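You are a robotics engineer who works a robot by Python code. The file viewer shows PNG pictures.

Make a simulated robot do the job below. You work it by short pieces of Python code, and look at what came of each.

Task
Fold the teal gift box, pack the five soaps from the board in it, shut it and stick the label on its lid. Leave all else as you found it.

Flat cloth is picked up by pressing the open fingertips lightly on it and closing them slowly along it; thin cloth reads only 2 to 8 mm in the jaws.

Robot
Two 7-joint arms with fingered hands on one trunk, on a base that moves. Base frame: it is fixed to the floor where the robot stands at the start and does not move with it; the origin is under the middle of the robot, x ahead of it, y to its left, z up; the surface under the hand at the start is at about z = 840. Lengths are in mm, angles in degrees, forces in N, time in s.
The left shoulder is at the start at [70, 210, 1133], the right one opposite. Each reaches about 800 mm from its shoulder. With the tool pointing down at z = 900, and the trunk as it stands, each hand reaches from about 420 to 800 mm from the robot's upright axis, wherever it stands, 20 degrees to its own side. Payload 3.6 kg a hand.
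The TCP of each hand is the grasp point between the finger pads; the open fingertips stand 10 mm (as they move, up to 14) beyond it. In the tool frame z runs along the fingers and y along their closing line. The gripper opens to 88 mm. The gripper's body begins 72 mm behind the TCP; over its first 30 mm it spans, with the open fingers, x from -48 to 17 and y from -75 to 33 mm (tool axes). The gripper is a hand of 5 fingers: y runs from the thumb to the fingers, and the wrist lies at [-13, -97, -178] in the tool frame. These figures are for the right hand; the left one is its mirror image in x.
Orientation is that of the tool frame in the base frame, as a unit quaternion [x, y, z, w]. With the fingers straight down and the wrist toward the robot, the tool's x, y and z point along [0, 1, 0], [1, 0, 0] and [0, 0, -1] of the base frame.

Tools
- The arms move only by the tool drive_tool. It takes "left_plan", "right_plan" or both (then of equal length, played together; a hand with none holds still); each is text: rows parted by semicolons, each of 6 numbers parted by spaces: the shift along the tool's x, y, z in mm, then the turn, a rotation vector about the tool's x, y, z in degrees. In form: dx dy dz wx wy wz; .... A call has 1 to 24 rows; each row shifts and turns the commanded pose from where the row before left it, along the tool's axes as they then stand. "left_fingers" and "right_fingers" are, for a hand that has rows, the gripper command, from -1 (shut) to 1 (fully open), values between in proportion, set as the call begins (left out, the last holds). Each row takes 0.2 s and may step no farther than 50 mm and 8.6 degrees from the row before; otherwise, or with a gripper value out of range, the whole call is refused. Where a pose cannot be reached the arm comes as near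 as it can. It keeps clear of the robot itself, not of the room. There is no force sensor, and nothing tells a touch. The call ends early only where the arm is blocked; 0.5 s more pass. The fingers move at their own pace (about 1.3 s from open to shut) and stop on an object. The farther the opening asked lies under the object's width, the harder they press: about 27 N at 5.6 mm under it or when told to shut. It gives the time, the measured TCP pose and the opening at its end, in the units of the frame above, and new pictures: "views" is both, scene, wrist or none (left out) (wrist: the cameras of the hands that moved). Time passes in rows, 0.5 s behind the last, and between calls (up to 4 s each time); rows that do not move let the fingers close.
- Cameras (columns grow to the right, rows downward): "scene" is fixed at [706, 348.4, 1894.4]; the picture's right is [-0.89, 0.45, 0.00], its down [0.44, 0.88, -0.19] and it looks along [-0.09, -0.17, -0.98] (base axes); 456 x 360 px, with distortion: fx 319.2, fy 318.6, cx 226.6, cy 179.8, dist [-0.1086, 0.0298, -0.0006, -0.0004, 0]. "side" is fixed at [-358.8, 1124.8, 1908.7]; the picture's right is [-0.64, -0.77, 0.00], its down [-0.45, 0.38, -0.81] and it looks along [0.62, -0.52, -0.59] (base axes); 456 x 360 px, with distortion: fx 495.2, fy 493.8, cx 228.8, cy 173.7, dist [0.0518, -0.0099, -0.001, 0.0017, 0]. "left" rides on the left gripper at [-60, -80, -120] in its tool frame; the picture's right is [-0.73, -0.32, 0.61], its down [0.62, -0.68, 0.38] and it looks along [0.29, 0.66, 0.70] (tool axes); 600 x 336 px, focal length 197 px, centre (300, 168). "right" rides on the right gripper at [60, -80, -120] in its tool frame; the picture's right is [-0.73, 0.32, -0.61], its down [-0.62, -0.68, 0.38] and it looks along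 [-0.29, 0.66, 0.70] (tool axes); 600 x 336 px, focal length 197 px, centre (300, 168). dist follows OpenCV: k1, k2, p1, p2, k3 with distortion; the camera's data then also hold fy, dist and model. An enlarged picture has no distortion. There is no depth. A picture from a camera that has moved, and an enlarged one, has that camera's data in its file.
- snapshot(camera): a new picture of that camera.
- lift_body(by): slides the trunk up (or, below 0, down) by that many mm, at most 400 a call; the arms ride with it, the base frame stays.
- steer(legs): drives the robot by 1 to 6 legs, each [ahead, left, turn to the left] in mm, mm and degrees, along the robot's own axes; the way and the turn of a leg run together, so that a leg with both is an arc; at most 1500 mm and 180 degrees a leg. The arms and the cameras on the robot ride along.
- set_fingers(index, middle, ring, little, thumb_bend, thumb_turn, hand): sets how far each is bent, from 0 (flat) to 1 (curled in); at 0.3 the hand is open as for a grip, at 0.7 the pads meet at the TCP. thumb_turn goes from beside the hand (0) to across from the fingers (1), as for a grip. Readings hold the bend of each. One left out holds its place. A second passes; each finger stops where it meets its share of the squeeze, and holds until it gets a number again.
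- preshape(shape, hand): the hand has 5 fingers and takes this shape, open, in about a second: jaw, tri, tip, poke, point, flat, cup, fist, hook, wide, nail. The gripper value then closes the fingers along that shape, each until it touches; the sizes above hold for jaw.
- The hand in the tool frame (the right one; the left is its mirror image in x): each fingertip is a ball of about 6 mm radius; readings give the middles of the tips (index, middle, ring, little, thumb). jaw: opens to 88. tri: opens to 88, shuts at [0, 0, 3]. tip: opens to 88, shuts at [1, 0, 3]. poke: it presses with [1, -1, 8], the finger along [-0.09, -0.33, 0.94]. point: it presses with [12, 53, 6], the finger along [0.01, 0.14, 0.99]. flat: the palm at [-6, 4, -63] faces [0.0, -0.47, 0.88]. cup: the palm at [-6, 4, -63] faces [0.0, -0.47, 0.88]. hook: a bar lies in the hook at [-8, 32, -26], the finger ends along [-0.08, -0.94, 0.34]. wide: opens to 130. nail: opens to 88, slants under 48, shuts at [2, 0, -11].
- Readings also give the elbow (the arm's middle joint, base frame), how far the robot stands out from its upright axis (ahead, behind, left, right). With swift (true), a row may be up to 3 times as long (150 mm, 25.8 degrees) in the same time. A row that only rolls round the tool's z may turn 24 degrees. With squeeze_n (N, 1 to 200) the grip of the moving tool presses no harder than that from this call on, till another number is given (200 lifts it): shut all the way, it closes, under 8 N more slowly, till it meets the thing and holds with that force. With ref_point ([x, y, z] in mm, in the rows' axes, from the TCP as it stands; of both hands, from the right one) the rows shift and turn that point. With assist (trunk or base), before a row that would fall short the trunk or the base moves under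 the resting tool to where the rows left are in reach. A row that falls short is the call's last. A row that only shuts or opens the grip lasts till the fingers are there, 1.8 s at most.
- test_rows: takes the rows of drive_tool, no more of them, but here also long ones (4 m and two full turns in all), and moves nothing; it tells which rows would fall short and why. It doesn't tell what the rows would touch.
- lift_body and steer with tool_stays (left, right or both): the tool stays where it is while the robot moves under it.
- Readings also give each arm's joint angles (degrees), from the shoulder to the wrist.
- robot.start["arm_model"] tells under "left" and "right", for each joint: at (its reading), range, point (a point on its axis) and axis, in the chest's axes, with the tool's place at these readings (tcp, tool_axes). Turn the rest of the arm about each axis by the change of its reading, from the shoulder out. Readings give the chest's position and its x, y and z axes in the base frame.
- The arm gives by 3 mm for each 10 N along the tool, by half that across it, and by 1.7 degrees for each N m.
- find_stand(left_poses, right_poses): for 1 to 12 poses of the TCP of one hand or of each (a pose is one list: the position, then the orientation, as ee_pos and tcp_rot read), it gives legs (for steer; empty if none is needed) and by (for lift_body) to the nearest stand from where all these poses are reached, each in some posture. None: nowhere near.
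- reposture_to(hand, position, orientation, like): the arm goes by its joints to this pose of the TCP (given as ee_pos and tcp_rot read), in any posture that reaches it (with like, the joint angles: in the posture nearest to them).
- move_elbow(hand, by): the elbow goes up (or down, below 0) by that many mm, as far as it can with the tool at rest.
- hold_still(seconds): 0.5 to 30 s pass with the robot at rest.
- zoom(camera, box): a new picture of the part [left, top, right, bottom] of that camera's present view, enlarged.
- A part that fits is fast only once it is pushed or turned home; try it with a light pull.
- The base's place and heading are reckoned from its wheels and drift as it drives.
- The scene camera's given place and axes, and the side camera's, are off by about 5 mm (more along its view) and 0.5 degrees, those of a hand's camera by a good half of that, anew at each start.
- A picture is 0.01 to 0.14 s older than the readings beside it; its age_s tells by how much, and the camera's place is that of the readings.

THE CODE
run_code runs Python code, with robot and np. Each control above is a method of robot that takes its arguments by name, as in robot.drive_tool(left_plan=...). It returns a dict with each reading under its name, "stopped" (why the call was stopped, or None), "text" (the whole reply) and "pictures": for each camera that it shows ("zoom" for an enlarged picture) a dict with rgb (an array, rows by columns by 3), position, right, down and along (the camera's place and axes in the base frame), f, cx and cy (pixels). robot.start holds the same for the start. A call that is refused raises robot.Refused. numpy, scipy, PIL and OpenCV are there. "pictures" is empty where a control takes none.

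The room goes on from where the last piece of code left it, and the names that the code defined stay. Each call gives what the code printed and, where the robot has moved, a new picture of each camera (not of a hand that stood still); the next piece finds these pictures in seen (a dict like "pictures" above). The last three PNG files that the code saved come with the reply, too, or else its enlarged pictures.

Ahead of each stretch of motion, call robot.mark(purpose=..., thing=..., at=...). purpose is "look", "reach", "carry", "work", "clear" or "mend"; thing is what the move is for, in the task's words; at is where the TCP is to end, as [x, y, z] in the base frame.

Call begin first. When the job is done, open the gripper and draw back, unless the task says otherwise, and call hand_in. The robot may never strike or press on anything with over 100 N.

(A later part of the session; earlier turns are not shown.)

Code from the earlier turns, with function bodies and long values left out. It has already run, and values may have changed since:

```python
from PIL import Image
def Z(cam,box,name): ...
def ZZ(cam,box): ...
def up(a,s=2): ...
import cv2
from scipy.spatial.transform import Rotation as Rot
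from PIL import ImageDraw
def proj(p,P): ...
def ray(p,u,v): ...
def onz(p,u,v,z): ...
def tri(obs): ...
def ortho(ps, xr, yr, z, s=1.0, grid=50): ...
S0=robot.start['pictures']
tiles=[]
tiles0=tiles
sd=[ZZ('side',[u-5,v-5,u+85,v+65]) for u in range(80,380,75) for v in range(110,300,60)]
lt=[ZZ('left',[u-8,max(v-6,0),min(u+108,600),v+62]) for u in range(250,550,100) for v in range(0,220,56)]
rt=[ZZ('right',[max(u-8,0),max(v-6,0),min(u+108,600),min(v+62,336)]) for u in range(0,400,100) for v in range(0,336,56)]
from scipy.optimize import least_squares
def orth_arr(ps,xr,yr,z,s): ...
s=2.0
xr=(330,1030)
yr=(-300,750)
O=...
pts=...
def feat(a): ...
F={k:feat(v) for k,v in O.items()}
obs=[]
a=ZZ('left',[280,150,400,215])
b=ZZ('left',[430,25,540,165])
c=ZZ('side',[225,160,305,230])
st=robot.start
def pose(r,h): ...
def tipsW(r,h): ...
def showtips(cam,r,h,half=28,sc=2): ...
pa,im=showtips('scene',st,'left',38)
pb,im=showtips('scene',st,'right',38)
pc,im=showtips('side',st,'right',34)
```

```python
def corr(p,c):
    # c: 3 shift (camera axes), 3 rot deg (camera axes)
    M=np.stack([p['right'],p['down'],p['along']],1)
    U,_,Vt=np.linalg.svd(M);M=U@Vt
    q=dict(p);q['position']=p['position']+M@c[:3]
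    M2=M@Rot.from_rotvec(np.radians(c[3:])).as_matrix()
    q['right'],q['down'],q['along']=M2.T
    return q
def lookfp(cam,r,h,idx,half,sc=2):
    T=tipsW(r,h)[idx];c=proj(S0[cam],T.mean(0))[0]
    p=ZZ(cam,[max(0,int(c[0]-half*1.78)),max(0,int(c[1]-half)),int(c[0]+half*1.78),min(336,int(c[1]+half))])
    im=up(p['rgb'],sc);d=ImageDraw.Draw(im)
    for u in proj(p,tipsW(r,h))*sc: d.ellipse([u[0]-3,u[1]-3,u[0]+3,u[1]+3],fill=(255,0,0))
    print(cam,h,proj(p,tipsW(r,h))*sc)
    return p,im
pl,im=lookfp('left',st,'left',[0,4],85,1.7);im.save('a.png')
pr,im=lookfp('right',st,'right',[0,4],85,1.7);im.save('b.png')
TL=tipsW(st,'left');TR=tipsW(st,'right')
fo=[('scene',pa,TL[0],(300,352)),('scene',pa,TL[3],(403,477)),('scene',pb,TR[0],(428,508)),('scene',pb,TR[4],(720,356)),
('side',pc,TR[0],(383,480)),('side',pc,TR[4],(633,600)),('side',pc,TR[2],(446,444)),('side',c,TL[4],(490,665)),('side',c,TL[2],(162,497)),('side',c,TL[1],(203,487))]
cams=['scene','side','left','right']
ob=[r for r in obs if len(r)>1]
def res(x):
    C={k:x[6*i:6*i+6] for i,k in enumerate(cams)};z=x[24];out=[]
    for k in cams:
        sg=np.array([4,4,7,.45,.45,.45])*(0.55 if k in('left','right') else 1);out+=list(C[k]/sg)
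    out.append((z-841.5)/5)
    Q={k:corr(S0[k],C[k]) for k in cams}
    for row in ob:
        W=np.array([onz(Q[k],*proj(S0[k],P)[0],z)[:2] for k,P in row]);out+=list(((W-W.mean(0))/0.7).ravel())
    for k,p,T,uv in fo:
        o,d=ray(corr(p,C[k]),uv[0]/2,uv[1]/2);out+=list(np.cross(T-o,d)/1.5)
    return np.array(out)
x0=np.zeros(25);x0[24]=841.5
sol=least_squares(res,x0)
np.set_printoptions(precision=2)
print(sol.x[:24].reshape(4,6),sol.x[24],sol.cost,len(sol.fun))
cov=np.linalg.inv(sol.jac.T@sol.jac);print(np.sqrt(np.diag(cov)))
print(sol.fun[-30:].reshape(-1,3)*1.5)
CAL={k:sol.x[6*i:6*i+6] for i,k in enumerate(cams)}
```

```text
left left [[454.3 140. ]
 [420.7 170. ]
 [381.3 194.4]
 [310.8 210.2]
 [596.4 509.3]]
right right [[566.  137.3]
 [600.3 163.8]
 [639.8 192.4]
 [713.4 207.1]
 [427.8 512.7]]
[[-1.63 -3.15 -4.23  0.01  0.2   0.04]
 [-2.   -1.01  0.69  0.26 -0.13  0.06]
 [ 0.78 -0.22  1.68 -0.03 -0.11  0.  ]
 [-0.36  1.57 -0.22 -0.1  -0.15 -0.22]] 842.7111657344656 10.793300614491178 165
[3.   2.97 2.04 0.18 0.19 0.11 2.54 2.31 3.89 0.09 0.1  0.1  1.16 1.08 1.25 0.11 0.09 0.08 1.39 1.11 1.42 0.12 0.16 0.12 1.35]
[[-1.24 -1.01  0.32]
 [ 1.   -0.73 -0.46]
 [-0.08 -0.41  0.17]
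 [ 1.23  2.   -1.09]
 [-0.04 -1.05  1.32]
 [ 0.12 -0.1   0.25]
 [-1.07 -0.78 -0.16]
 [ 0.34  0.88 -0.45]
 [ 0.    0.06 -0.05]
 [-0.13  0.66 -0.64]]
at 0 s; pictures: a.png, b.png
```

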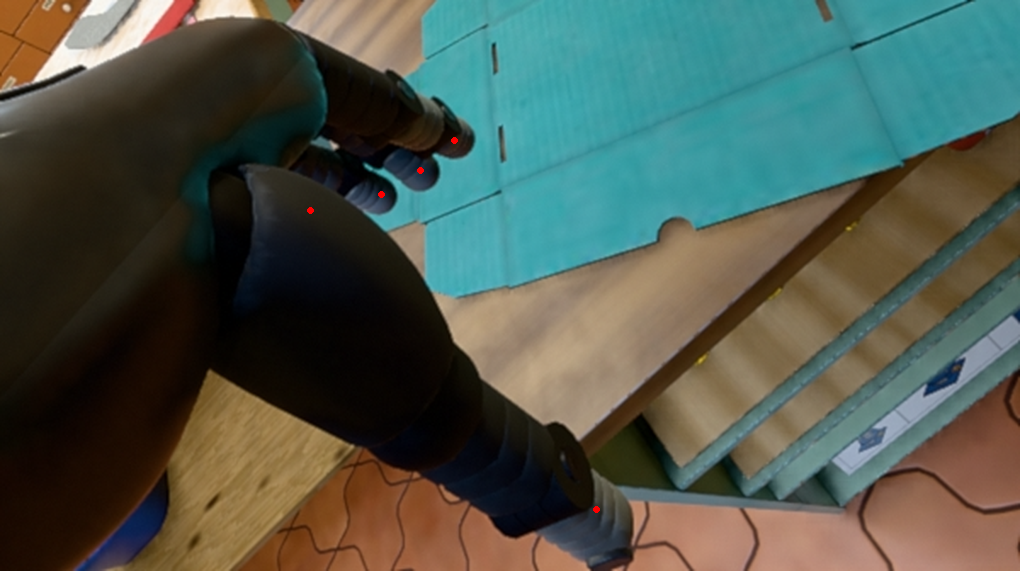

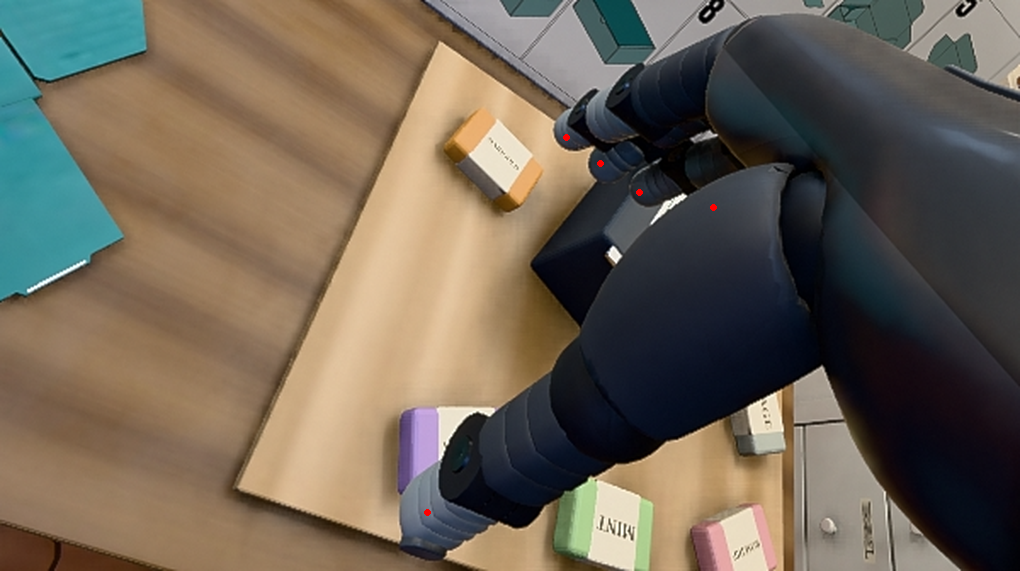

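```python
def CZ(cam,box): return corr(ZZ(cam,box),CAL[cam])
def Rz(a): return Rot.from_euler('z',a,degrees=True).as_matrix()
def Ry(a): return Rot.from_euler('y',a,degrees=True).as_matrix()
def Rx(a): return Rot.from_euler('x',a,degrees=True).as_matrix()
def orthoF(ps,o,ax,ay,xr,yr,s=2.0,grid=20):
    # plane through o with axes ax (picture up), ay (picture left)
    xs=xr[1]-(np.arange(int((xr[1]-xr[0])*s))+.5)/s;ys=yr[1]-(np.arange(int((yr[1]-yr[0])*s))+.5)/s
    X,Y=np.meshgrid(xs,ys,indexing='ij')
    P=np.array(o)+X.reshape(-1,1)*np.array(ax)+Y.reshape(-1,1)*np.array(ay)
    out=np.zeros(X.shape+(3,),np.uint8)
    if isinstance(ps,dict): ps=[ps]
    for p in ps:
        uv=proj(p,P).astype(np.float32)
        U=uv[:,0].reshape(X.shape);V=uv[:,1].reshape(X.shape)
        im=cv2.remap(p['rgb'],U-0.5,V-0.5,cv2.INTER_CUBIC)
        m=(U>1)&(V>1)&(U<p['rgb'].shape[1]-1)&(V<p['rgb'].shape[0]-1)
        out[m]=im[m]
    im=Image.fromarray(out);d=ImageDraw.Draw(im,'RGBA')
    if grid:
        for x in range(int(np.ceil(xr[0]/grid)*grid),int(xr[1]),grid):
            d.line([(0,(xr[1]-x)*s),(im.width,(xr[1]-x)*s)],fill=(255,255,0,45));d.text((2,(xr[1]-x)*s),str(x),fill=(255,255,0,255))
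        for y in range(int(np.ceil(yr[0]/grid)*grid),int(yr[1]),grid):
            d.line([((yr[1]-y)*s,0),((yr[1]-y)*s,im.height)],fill=(255,255,0,45));d.text(((yr[1]-y)*s+2,2),str(y),fill=(255,255,0,255))
    return im
sc0=corr(S0['scene'],CAL['scene'])
sl=[onz(sc0,*proj(S0['scene'],obs[i][0][1])[0],842) for i in (6,7,8,9)]
print(np.array(sl))
c0=np.mean(sl,0);d=(sl[0]+sl[1]-sl[2]-sl[3]);yaw=np.degrees(np.arctan2(d[1],d[0]))-90;print(c0,yaw)
T0=[corr(t,CAL['scene']) for t in tiles0]
R0=Rz(yaw)
orthoF(T0,c0,R0[:,0],R0[:,1],(-160,380),(-280,280),2.4).save('a.png')
```

```text
[[674.26 463.45 842.  ]
 [600.56 490.16 842.  ]
 [600.27 262.99 842.  ]
 [526.56 289.65 842.  ]]
[600.41 376.56 842.  ] -20.257880711366084
at 0 s; pictures: a.png
```

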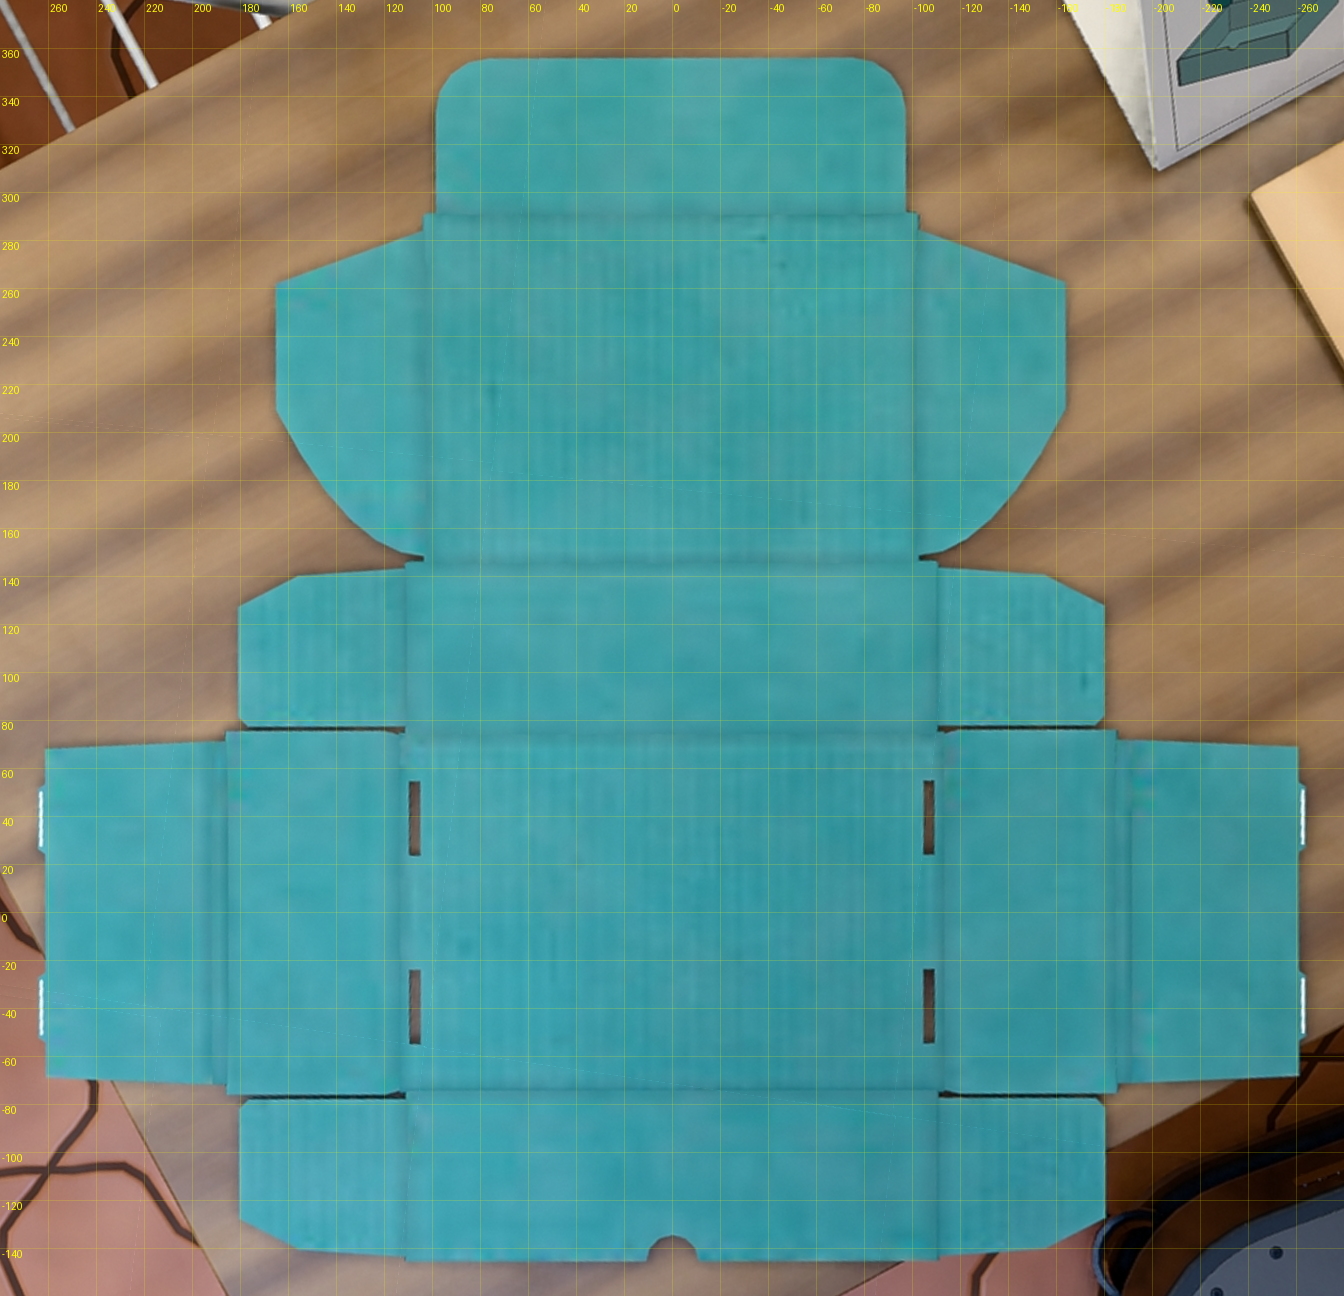

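```python
np.set_printoptions(precision=1)
pR,RR=pose(st,'right')
def tool_plane(p,u,v,xt):
    o,d=ray(p,u,v);o=RR.T@(o-pR);d=RR.T@d
    return o+d*(xt-o[0])/d[0]
pcs=corr(pc,CAL['side']);pbs=corr(pb,CAL['scene']);prs=corr(pr,CAL['right'])
def T3(l):
    X,e=tri(l);return RR.T@(X-pR),np.array(e)
print('idxPIP',T3([(pcs,403/2,412/2),(pbs,477/2,468/2),(prs,620/1.7,95/1.7)]))
print('idxDIP',T3([(pcs,385/2,457/2),(pbs,450/2,503/2),(prs,583/1.7,112/1.7)]))
print('idxMCP',T3([(pcs,445/2,325/2),(pbs,492/2,395/2),(prs,725/1.7,75/1.7)]))
print('thIP',T3([(pcs,608/2,555/2),(prs,458/1.7,455/1.7)]))
print('thMCP',T3([(pcs,605/2,465/2),(prs,610/1.7,400/1.7)]))
print('thbase',T3([(pcs,580/2,355/2),(prs,790/1.7,240/1.7)]))
print('thtipend',T3([(pcs,637/2,617/2),(prs,420/1.7,552/1.7)]))
print('idxtipend',T3([(pcs,380/2,492/2),(prs,562/1.7,142/1.7)]))
print('plate',T3([(pcs,522/2,268/2),(pbs,563/2,276/2)]))
# table edges
def w(c,r): 
    P=np.array([1030-r/1.2,750-c/1.2,840]);return onz(sc0,*proj(S0['scene'],P)[0],840.5)
K=w(194,756);K2=w(1100,630);K3=w(100,72)
print(K,K2,K3,np.degrees(np.arctan2(*(K-K2)[[1,0]]))-90,np.degrees(np.arctan2(*(K3-K)[[1,0]])))
a=CZ('scene',[190,0,310,130]);up(a['rgb'],2).save('a.png')
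b=CZ('side',[280,50,456,170]);up(b['rgb'],2).save('b.png')
c_=CZ('side',[60,170,330,360]);up(c_['rgb'],2).save('c.png')
```

```text
idxPIP (array([ 12.5,  35.9, -31.1]), array([2. , 0.6, 1.6]))
idxDIP (array([ 10.4,  44.5, -11. ]), array([1.1, 0.8, 1.3]))
idxMCP (array([  7.1,  27.3, -61.1]), array([3.3, 0.8, 3.1]))
thIP (array([  7.7, -44.8, -15.9]), array([0.9, 0.9]))
thMCP (array([ -2.1, -32.1, -38. ]), array([1.1, 1.1]))
thbase (array([ 12.8, -28.2, -80.6]), array([0.9, 0.9]))
thtipend (array([ -1. , -54.6,   4.4]), array([3.3, 3.3]))
idxtipend (array([ 1.4, 53.3,  9.8]), array([1.3, 1.3]))
plate (array([  1.7,   2.1, -94.2]), array([3.8, 3.8]))
[395.9 588.6 840.5] [ 500.6 -169.9  840.5] [968.6 666.  840.5] 7.860687009960714 7.7024373072360435
at 0 s; pictures: a.png, b.png, c.png
```

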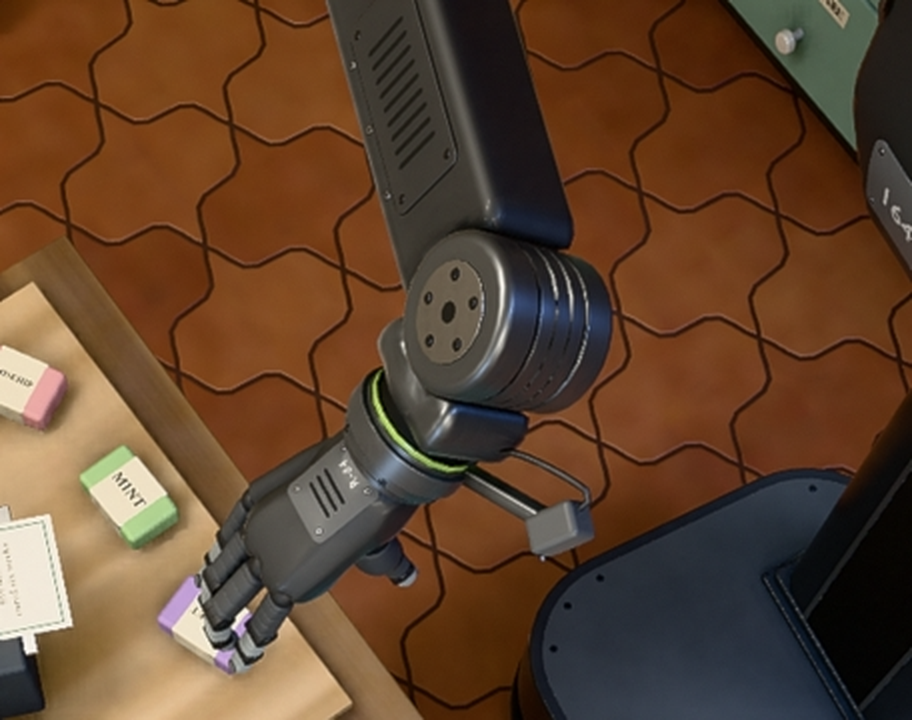

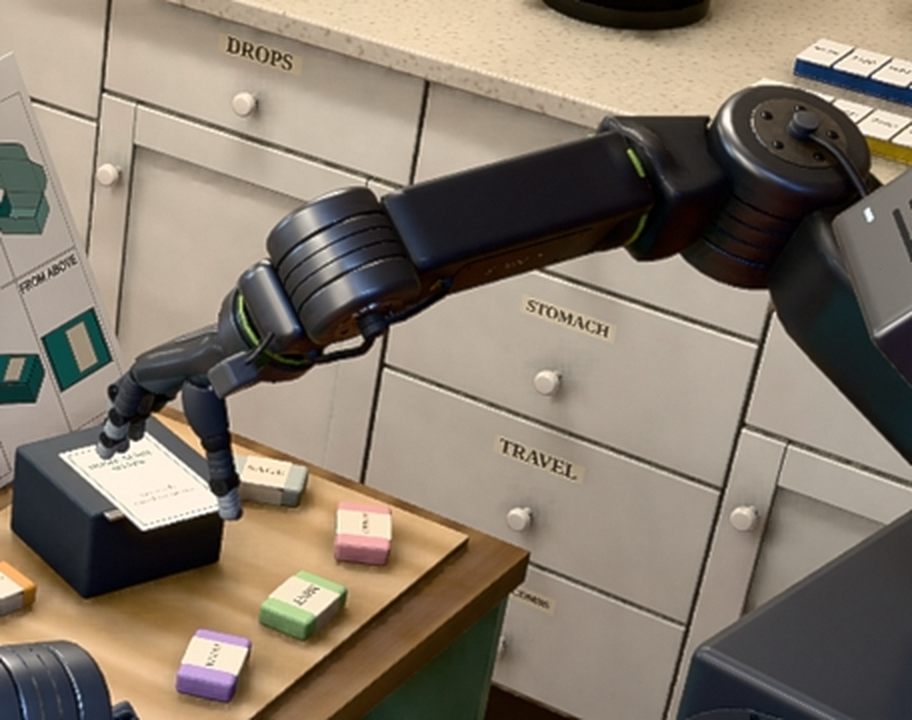

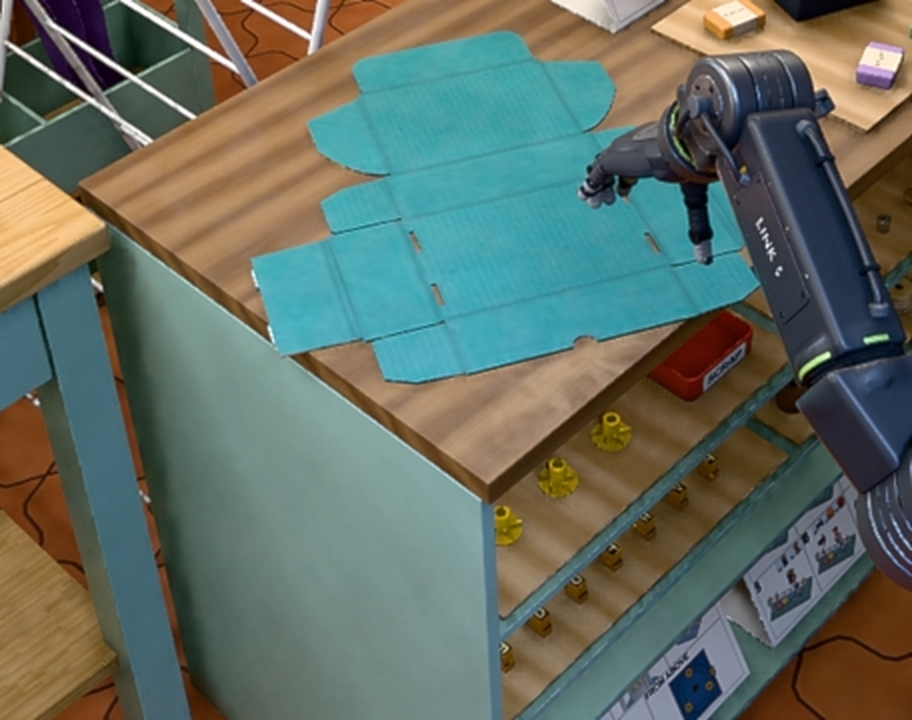

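```python
ft=[CZ('scene',[max(u-5,0),max(v-5,0),min(u+157,456),min(v+125,360)]) for u in range(0,456,152) for v in range(0,360,120)]
ortho([sc0]+ft,(-1100,1500),(-1300,1500),0,0.42,grid=200).save('a.png')
fs=[CZ('side',[max(u-5,0),max(v-5,0),min(u+157,456),min(v+125,360)]) for u in range(0,456,152) for v in range(0,360,120)]
a=CZ('scene',[180,270,330,360]);up(a['rgb'],2).save('b.png')
a2=CZ('scene',[280,0,456,200]);up(a2['rgb'],2).save('c.png')
```

```text
at 0 s; pictures: a.png, b.png, c.png
```

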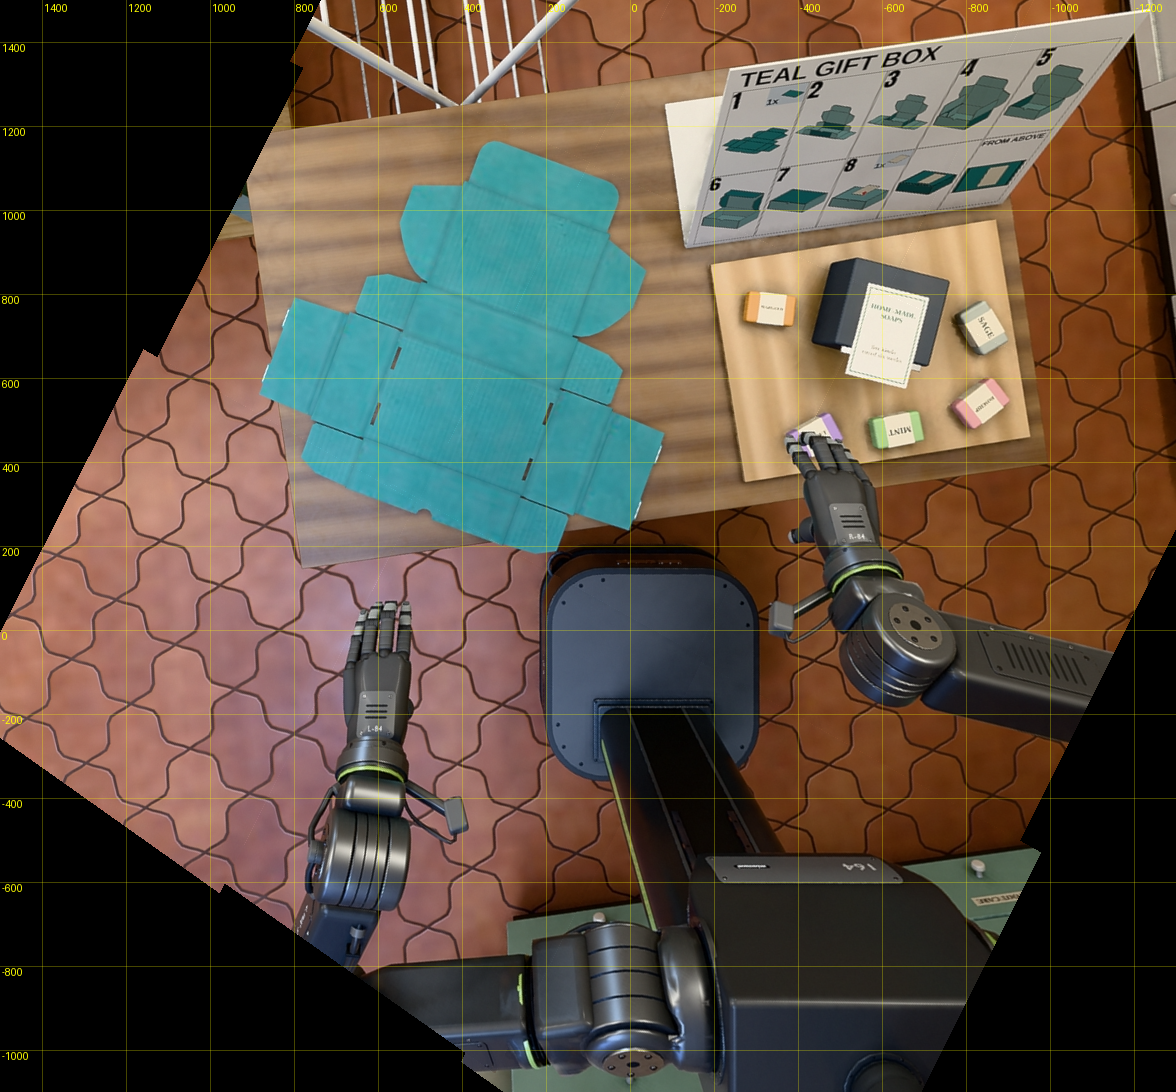

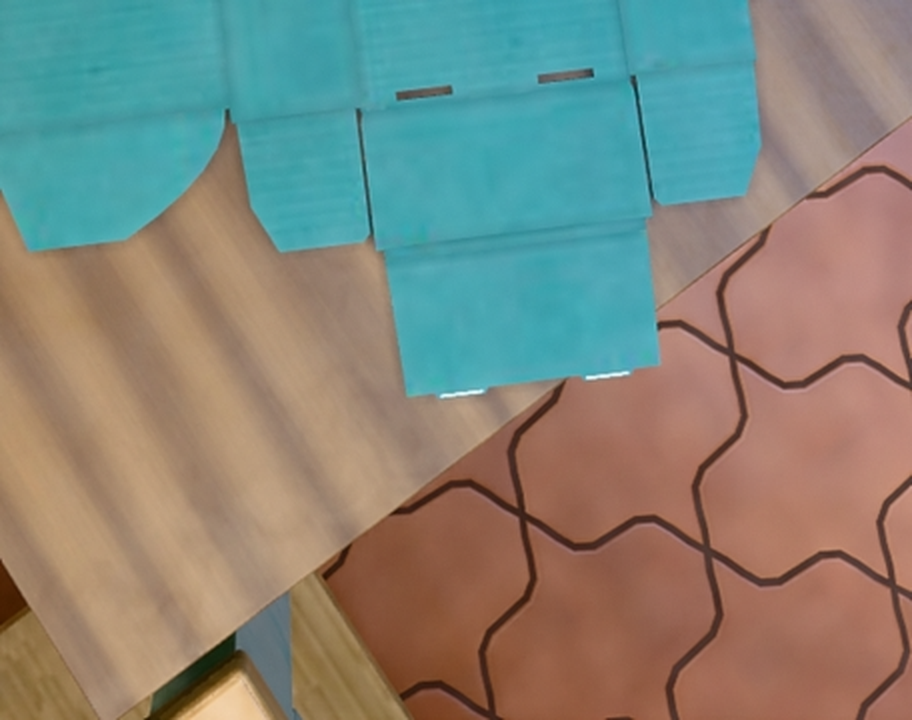

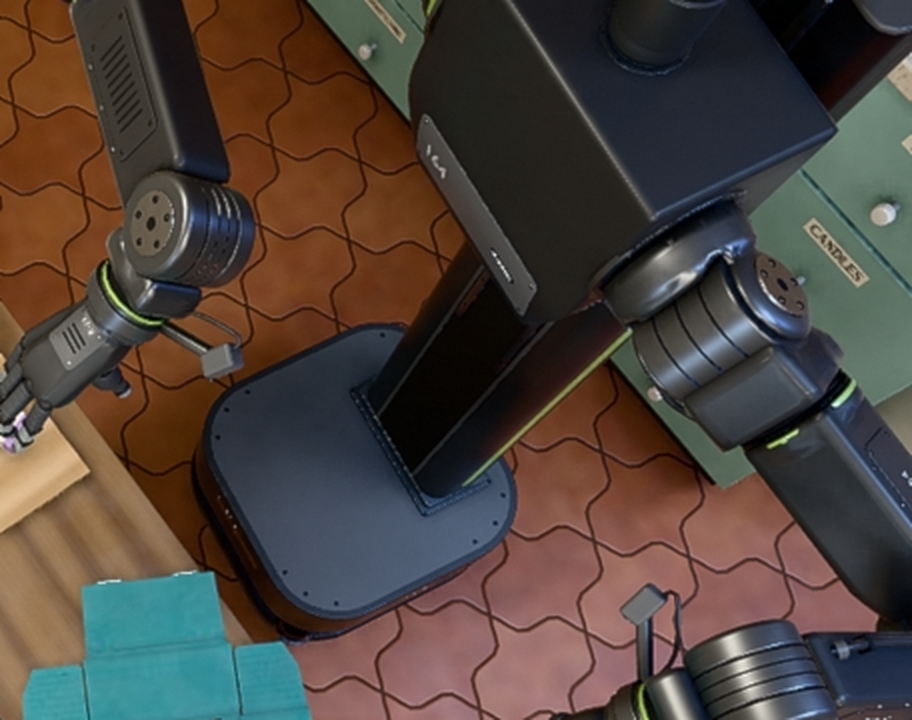

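```python
lib=r'''
AM=robot.start['arm_model']
def rotv(ax,a):
    x,y,z=ax;c=np.cos(a);s=np.sin(a);C=1-c
    return np.array([[c+x*x*C,x*y*C-z*s,x*z*C+y*s],[y*x*C+z*s,c+y*y*C,y*z*C-x*s],[z*x*C-y*s,z*y*C+x*s,c+z*z*C]])
ARM={}
for h in AM:
    m=AM[h];ax=np.array(m['axis']);ax/=np.linalg.norm(ax,axis=1)[:,None]
    U,_,Vt=np.linalg.svd(np.array(m['tool_axes']).T)
    ARM[h]=dict(at=np.array(m['at']),lo=np.array(m['range'])[:,0],hi=np.array(m['range'])[:,1],pt=np.array(m['point']),ax=ax,tcp=np.array(m['tcp']),R=U@Vt)
def fk(h,q):
    A=ARM[h];R=np.eye(3);t=np.zeros(3);P=[];X=[]
    for i in range(7):
        P.append(R@A['pt'][i]+t);X.append(R@A['ax'][i])
        Ri=rotv(A['ax'][i],np.radians(q[i]-A['at'][i]))
        t=t+R@(A['pt'][i]-Ri@A['pt'][i]);R=R@Ri
    return R@A['tcp']+t,R@A['R'],np.array(P),np.array(X)
def logR(R): return Rot.from_matrix(R).as_rotvec()
def ik(h,p,R,q0,it=60,center=0.0):
    A=ARM[h];q=np.array(q0,float);mid=(A['lo']+A['hi'])/2;rg=(A['hi']-A['lo'])/2
    for k in range(it):
        pp,RR_,P,X=fk(h,q)
        e=np.r_[(p-pp)/200,logR(R@RR_.T)]
        if np.linalg.norm(e)<1e-4 and (center==0 or k>25):break
        J=np.vstack([np.cross(X,pp-P).T/200,X.T]);free=np.ones(7)
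        for _ in range(3):
            Jf=J*free;Ji=Jf.T@np.linalg.inv(Jf@Jf.T+1e-3*np.eye(6))
            dq=Ji@e
            if center and k<25: dq=dq+(np.diag(free)-Ji@Jf)@(-center*((q-mid)/rg)**3)
            bad=((q<=A['lo']+1e-6)&(dq<0))|((q>=A['hi']-1e-6)&(dq>0))
            if not bad.any():break
            free[bad]=0
        dq=np.degrees(dq);m=np.abs(dq).max()
        if m>15:dq*=15/m
        q=np.clip(q+dq,A['lo'],A['hi'])
    pp,RR_,P,X=fk(h,q)
    return q,np.linalg.norm(p-pp),np.degrees(np.linalg.norm(logR(R@RR_.T))),min((q-A['lo']).min(),(A['hi']-q).min()),P
MCP=np.array([[8,24,-60],[-9,27,-58],[-24,25,-60],[-40,19,-68]],float)
FL=[70,74,70,60]
def chain(m,t,L):
    d=t-m;l=np.linalg.norm(d);u=d/l
    n=np.cross([1,0,0],u);n=n/np.linalg.norm(n)
    n=-n  # back of the finger
    b=np.sqrt(max(L*L-l*l,0))*0.42
    return [m,m+0.45*d+n*b,m+0.8*d+n*b*0.6,t]
JO=np.array([[5,49,2],[-9,50,3],[-23,50,0],[-36,48,-16],[0,-50,1]],float)
JS=np.array([[5,6,3],[-9,6,3],[-23,6,0],[-36,8,-10],[0,-7,3]],float)
def jawtips(op,h):
    T=JS+(JO-JS)*op/88
    if h=='left':T=T*[-1,1,1]
    return T
def handsph(h,tips):
    T=np.array(tips,float)*([-1,1,1] if h=='left' else 1);S=[];N=[]
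    def cap(a,b,r1,r2,n,name):
        for s in np.linspace(0,1,n):S.append(np.r_[np.array(a)*(1-s)+np.array(b)*s,r1+(r2-r1)*s]);N.append(name)
    for i in range(4):
        c=chain(MCP[i],T[i],FL[i]);nm='IMRL'[i]
        cap(c[0],c[1],8,7.5,4,nm+'prox');cap(c[1],c[2],7.5,6.5,3,nm+'mid');cap((c[2]+c[3])/2,c[3],6.2,6,2,nm+'tip')
        cap(MCP[i]+[0,-6,-2],[-13+(MCP[i][0]+15)*.6,-28,-96],10,17,6,'palm')
    b=np.array([6,-24,-80.]);t=T[4];d=t-b
    cap(b,b+.5*d+[0,2,0],13,10,5,'Tbase');cap(b+.5*d+[0,2,0],b+.8*d,9,8,3,'Tmid');cap(b+.9*d,t,7.5,7,2,'Ttip')
    for a in np.arange(0,360,45):
        v=rotv([0,.6,.8],np.radians(a))@np.array([25.,0,0]);S.append(np.r_[np.array([-13,-48,-113])+v,12]);N.append('ring')
    S.append([-13,-64,-134,36]);N.append('flange');S.append([-13,-97,-178,56]);N.append('wrist')
    cap([20,-62,-122],[62,-86,-127],8,8,3,'cam');S.append([63,-87,-128,19]);N.append('cam')
    S=np.array(S,float)
    if h=='left':S[:,0]*=-1
    return S,N
def handW(h,p,R,tips):
    S,N=handsph(h,tips);S=S.copy();S[:,:3]=S[:,:3]@R.T+p;return S,N
'''
open('lib1.py','w').write(lib);exec(lib)
def overlay(p,Ss,sc=2):
    im=up(p['rgb'],sc);d=ImageDraw.Draw(im,'RGBA')
    for S in Ss:
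        uv=proj(p,S[:,:3])*sc;z=(S[:,:3]-p['position'])@p['along']
        for u,r in zip(uv,S[:,3]*p['f']*sc/z): d.ellipse([u[0]-r,u[1]-r,u[0]+r,u[1]+r],outline=(255,255,0,160))
    return im
S,N=handW('right',pR,RR,st['right_fingertips'])
overlay(CZ('side',[280,70,380,150]),[S]).save('a.png')
overlay(CZ('scene',[180,30,300,130]),[S]).save('b.png')
pL,RL=pose(st,'left');S,N=handW('left',pL,RL,st['left_fingertips'])
overlay(corr(c,CAL['side']),[S]).save('c.png')
for h in AM:
    P=fk(h,ARM[h]['at'])[2];print(np.linalg.norm(P[3]-P[1]),np.linalg.norm(P[5]-P[3]))
```

```text
308.1769945988831 292.6385825553425
308.1776922491308 292.59412160875684
at 0 s; pictures: a.png, b.png, c.png
```

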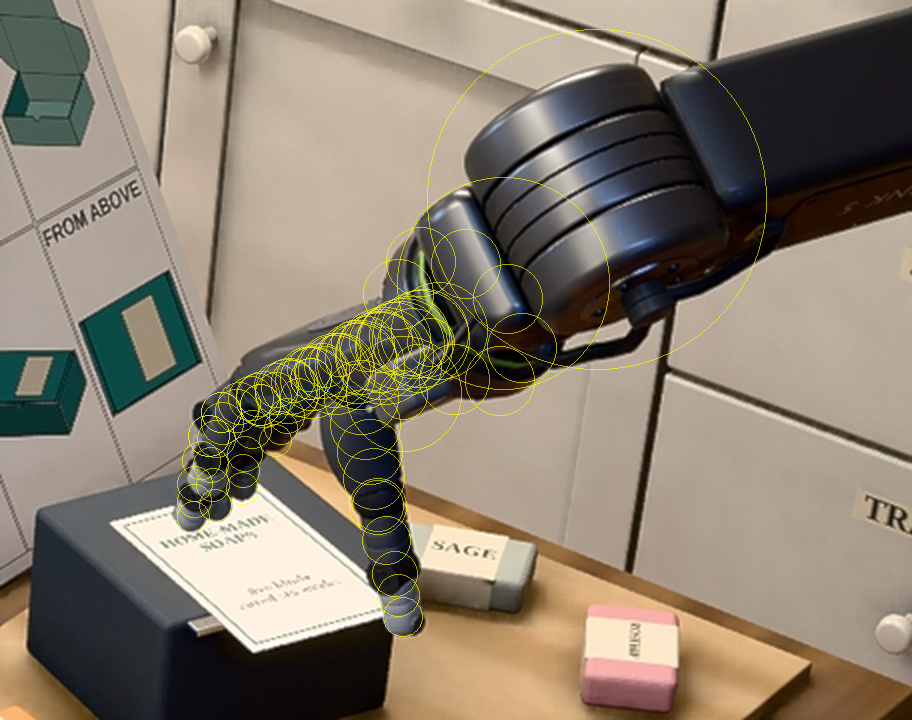

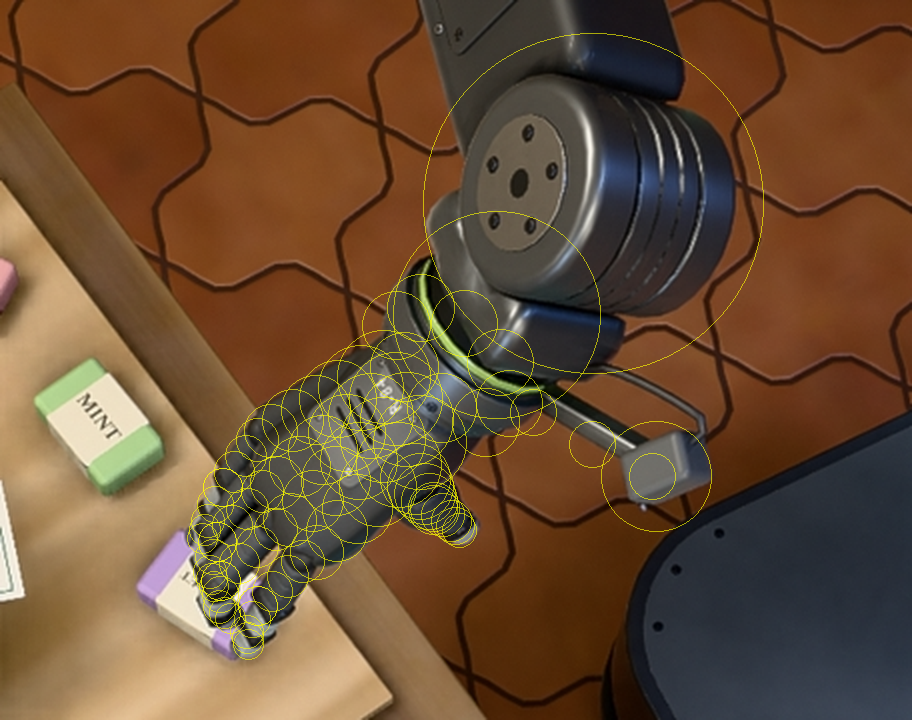

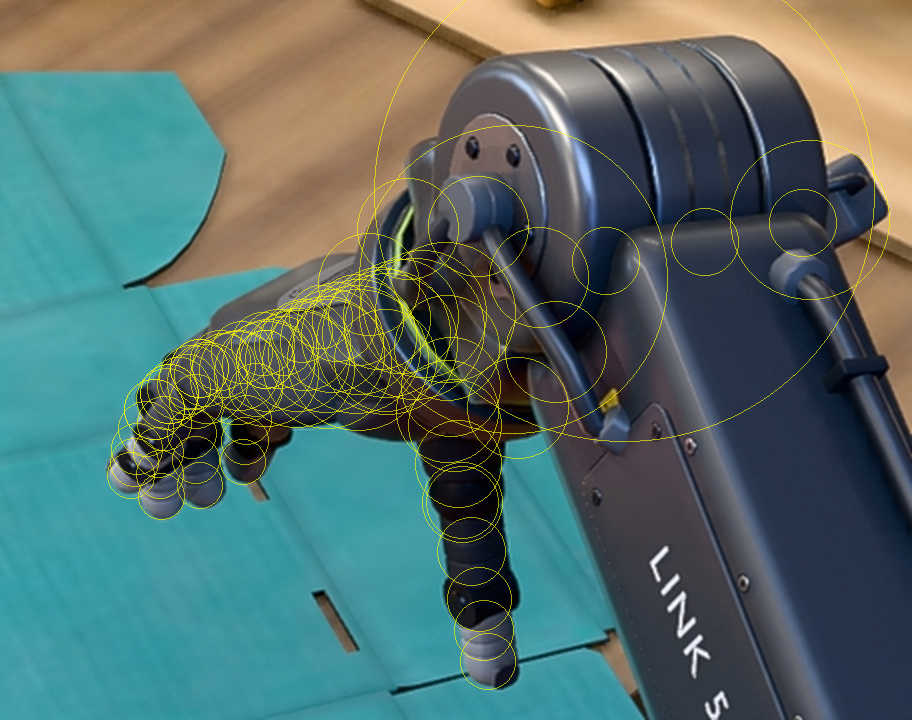

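```python
lib=open('lib1.py').read().replace("MCP=np.array([[8,24,-60],[-9,27,-58],[-24,25,-60],[-40,19,-68]],float)","MCP=np.array([[8,22,-64],[-9,25,-63],[-24,22,-64],[-40,16,-70]],float)").replace("FL=[70,74,70,60]","FL=[72,77,73,62]").replace("[-13+(MCP[i][0]+15)*.6,-28,-96],10,17","[-13+(MCP[i][0]+15)*.6,-26,-98],11,18")
open('lib1.py','w').write(lib);exec(lib)
lib2=r'''
ZT=840.5
TH=7.8;RT=Rz(TH);KT=np.array([395.9,588.6,ZT])
def T2W(p): return KT+RT@np.array(p,float)
def W2T(p): return (np.array(p,float)-KT)@RT
RD=np.array([[0,1,0],[1,0,0],[0,0,-1]],float).T
def ori(yaw=0,pitch=0,roll=0): return Rz(yaw)@Ry(-pitch)@Rx(roll)@RD
A0=dict(f=0,b=0,fl=0,fr=0,bl=0,br=0,sl=0,sr=0,pl=0,pr=0,il=0,ir=0,l=0,gl=0,gr=0,t=0)
def panels(a):
    a={**A0,**a};out={}
    def H(F,pt,ax,ang):
        R=rotv(np.array(ax,float),np.radians(ang));pt=np.array(pt,float)
        return (F[0]@R,F[1]+F[0]@(pt-R@pt))
    I=(np.eye(3),np.array([0,0,0.75]))
    def add(n,F,poly): out[n]=(F,np.array(poly,float))
    add('base',I,[(-74,-113.5),(74,-113.5),(74,113.5),(-74,113.5)])
    Ff=H(I,(-74,0,0),(0,1,0),a['f']);add('f',Ff,[(-74,-111),(-74,111),(-145.5,111),(-145.5,10),(-138,7),(-135,0),(-138,-7),(-145.5,-10),(-145.5,-111)])
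    Fb=H(I,(74,0,0),(0,-1,0),a['b']);add('b',Fb,[(74,-111),(146,-111),(146,111),(74,111)])
    Fl=H(Fb,(146,0,0),(0,-1,0),a['l']);add('l',Fl,[(146,-103),(291,-103),(291,103),(146,103)])
    add('t',H(Fl,(291,0,0),(0,-1,0),a['t']),[(291,-98),(338,-98),(351,-92),(356,-80),(356,80),(351,92),(338,98),(291,98)])
    for s,n in((1,'l'),(-1,'r')):
        ear=np.array([(77.5,111),(143.3,111),(140,156),(127.5,180.5),(81,180.5),(77.5,177)])
        add('f'+n,H(Ff,(0,111*s,0),(s,0,0),a['f'+n]),ear*[-1,s]);add('b'+n,H(Fb,(0,111*s,0),(s,0,0),a['b'+n]),ear*[1,s])
        add('g'+n,H(Fl,(0,103*s,0),(s,0,0),a['g'+n]),np.array([(148,103),(284,103),(262,164.5),(210,164.5),(180,147),(165,135),(155,123),(150,112)])*[1,s])
        Fs=H(I,(0,113.5*s,0),(s,0,0),a['s'+n]);add('s'+n,Fs,np.array([(-75.5,113.5),(75.5,113.5),(75.5,185.5),(-75.5,185.5)])*[1,s])
        Fp=H(Fs,(0,185.5*s,0),(s,0,0),a['p'+n]);add('p'+n,Fp,np.array([(-71.5,185.5),(71.5,185.5),(71.5,191.5),(-71.5,191.5)])*[1,s])
        Fi=H(Fp,(0,191.5*s,0),(s,0,0),a['i'+n]);add('i'+n,Fi,np.array([(-71.5,191.5),(71.5,191.5),(68.5,261),(53,261),(51,263.5),(28,263.5),(26,261),(-26,261),(-28,263.5),(-51,263.5),(-53,261),(-68.5,261)])*[1,s])
    return out
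def B2W(B,p): return T2W([B[0],B[1],0])+np.array(p,float)@Rz(TH+B[2]).T
def W2B(B,p): return (np.array(p,float)-T2W([B[0],B[1],0]))@Rz(TH+B[2])
def RB(B): return Rz(TH+B[2])
def polysW(B,a):
    return {n:B2W(B,np.c_[P,np.zeros(len(P))]@F[0].T+F[1]) for n,(F,P) in panels(a).items()}
def pdist(pan,C):
    F,P=pan;L=(C-F[1])@F[0];Q=L[:,:2]
    A=P;D=np.roll(P,-1,0)-P
    t=np.clip(((Q[:,None]-A)*D).sum(2)/(D*D).sum(1),0,1)
    d=np.linalg.norm(Q[:,None]-A-t[...,None]*D,axis=2).min(1)
    Bq=A+D;cond=((A[:,1]>Q[:,1:2])!=(Bq[:,1]>Q[:,1:2]))&(Q[:,:1]<D[:,0]*(Q[:,1:2]-A[:,1])/(D[:,1]+1e-12)+A[:,0])
    d[cond.sum(1)%2==1]=0
    return np.hypot(d,L[:,2])-0.75
def boxd(C,lo,hi):
    q=np.maximum(np.array(lo)-C,C-np.array(hi));return np.linalg.norm(np.maximum(q,0),axis=1)+np.minimum(q.max(1),0)
OBST={'table':((0,-1010,-840),(578,0,0)),'table2':((430,10,-840),(1100,700,90)),'card':((320,-1000,0),(560,-520,300)),'disp':((190,-880,0),(340,-720,85))}
def clear(B,a,S,N,thr=6):
    out=[];C=W2B(B,S[:,:3])
    for n,pan in panels(a).items():
        d=pdist(pan,C)-S[:,3];i=d.argmin()
        if d[i]<thr:out.append('%s:%s %.0f'%(n,N[i],d[i]))
    C=W2T(S[:,:3])
    for n,(lo,hi) in OBST.items():
        d=boxd(C,lo,hi)-S[:,3];i=d.argmin()
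        if d[i]<thr:out.append('%s:%s %.0f'%(n,N[i],d[i]))
    return out
def ssd(S1,S2): return (np.linalg.norm(S1[:,None,:3]-S2[None,:,:3],axis=2)-S1[:,None,3]-S2[None,:,3]).min()
def armsph(P):
    S=[np.r_[P[5]*(1-s)+P[3]*s,42] for s in np.linspace(.15,.85,7)]+[np.r_[P[3],60]]+[np.r_[P[3]*(1-s)+P[1]*s,50] for s in np.linspace(.2,.8,4)]
    return np.array(S),['fore']*7+['elbow']+['upper']*4
def wire(im,p,B,a,sc,col=(255,0,0,200)):
    d=ImageDraw.Draw(im,'RGBA')
    for n,P in polysW(B,a).items():
        uv=proj(p,P)*sc
        if uv.min()>-5000:d.line([tuple(u) for u in np.vstack([uv,uv[:1]])],fill=col,width=1)
    return im
def vcam(target,dirn,dist=900,f=1000,w=600,h=480):
    al=np.array(dirn,float);al/=np.linalg.norm(al);r=np.cross(al,[0,0,1.]) if abs(al[2])<.99 else RT@np.array([0,-1.,0]);r/=np.linalg.norm(r)
    return dict(position=np.array(target)-al*dist,right=r,down=np.cross(al,r),along=al,f=f,cx=w/2,cy=h/2,rgb=np.full((h,w,3),255,np.uint8))
def draw(B,a,Ss,dirs=((1,0,-.3),(0,-1,-.2),(0,0,-1)),tg=(0,0,80),f=1000):
    ims=[]
    for dn in dirs:
        p=vcam(B2W(B,tg),RB(B)@np.array(dn,float),f=f);im=Image.fromarray(p['rgb']);d=ImageDraw.Draw(im,'RGBA')
        uv=proj(p,[T2W(x) for x in [(578,0,0),(0,0,0),(0,-700,0)]]);d.line([tuple(u) for u in uv],fill=(120,60,0,255),width=2)
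        for n,P in polysW(B,a).items(): d.polygon([tuple(u) for u in proj(p,P)],fill=(0,160,160,50),outline=(0,90,90,255))
        for S,c in zip(Ss,[(255,0,0,40),(0,0,255,40),(255,0,0,20),(0,0,255,20)]):
            uv=proj(p,S[:,:3]);z=(S[:,:3]-p['position'])@p['along']
            for u,r in zip(uv,S[:,3]*p['f']/z):
                if r>0:d.ellipse([u[0]-r,u[1]-r,u[0]+r,u[1]+r],fill=c)
        ims.append(np.array(im))
    return Image.fromarray(np.hstack(ims))
def chest(stand):
    return T2W([stand[0],stand[1],0])*[1,1,0]+[0,0,stand[3]],Rz(TH+stand[2])
def ikW(h,p,R,ch,q0,center=0.05):
    q,e1,e2,m,P=ik(h,(p-ch[0])@ch[1],ch[1].T@R,q0,center=center)
    return q,e1,e2,m,P@ch[1].T+ch[0]
'''
open('lib2.py','w').write(lib2);exec(lib2)
B=np.r_[W2T(c0)[:2],yaw-TH];print(B)
p=CZ('scene',[135,145,335,335]);wire(up(p['rgb'],2),p,B,{},2).save('a.png')
# neighbour table corner
pa_=CZ('scene',[180,270,330,360]);pb_=CZ('side',[60,170,330,360])
X,e=tri([(pa_,238/2,652/2),(pb_,107/2,226/2)]);print(W2T(X),e)
draw(B,dict(f=90,b=90,fl=90,bl=90,sl=90,pl=90,il=40),[S]).save('b.png')
```

```text
[ 173.8 -237.8  -28.1]
[504.8  16.9  -7.4] [np.float64(2.789614063736915), np.float64(2.7896140637368867)]
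at 0 s; pictures: a.png, b.png
```

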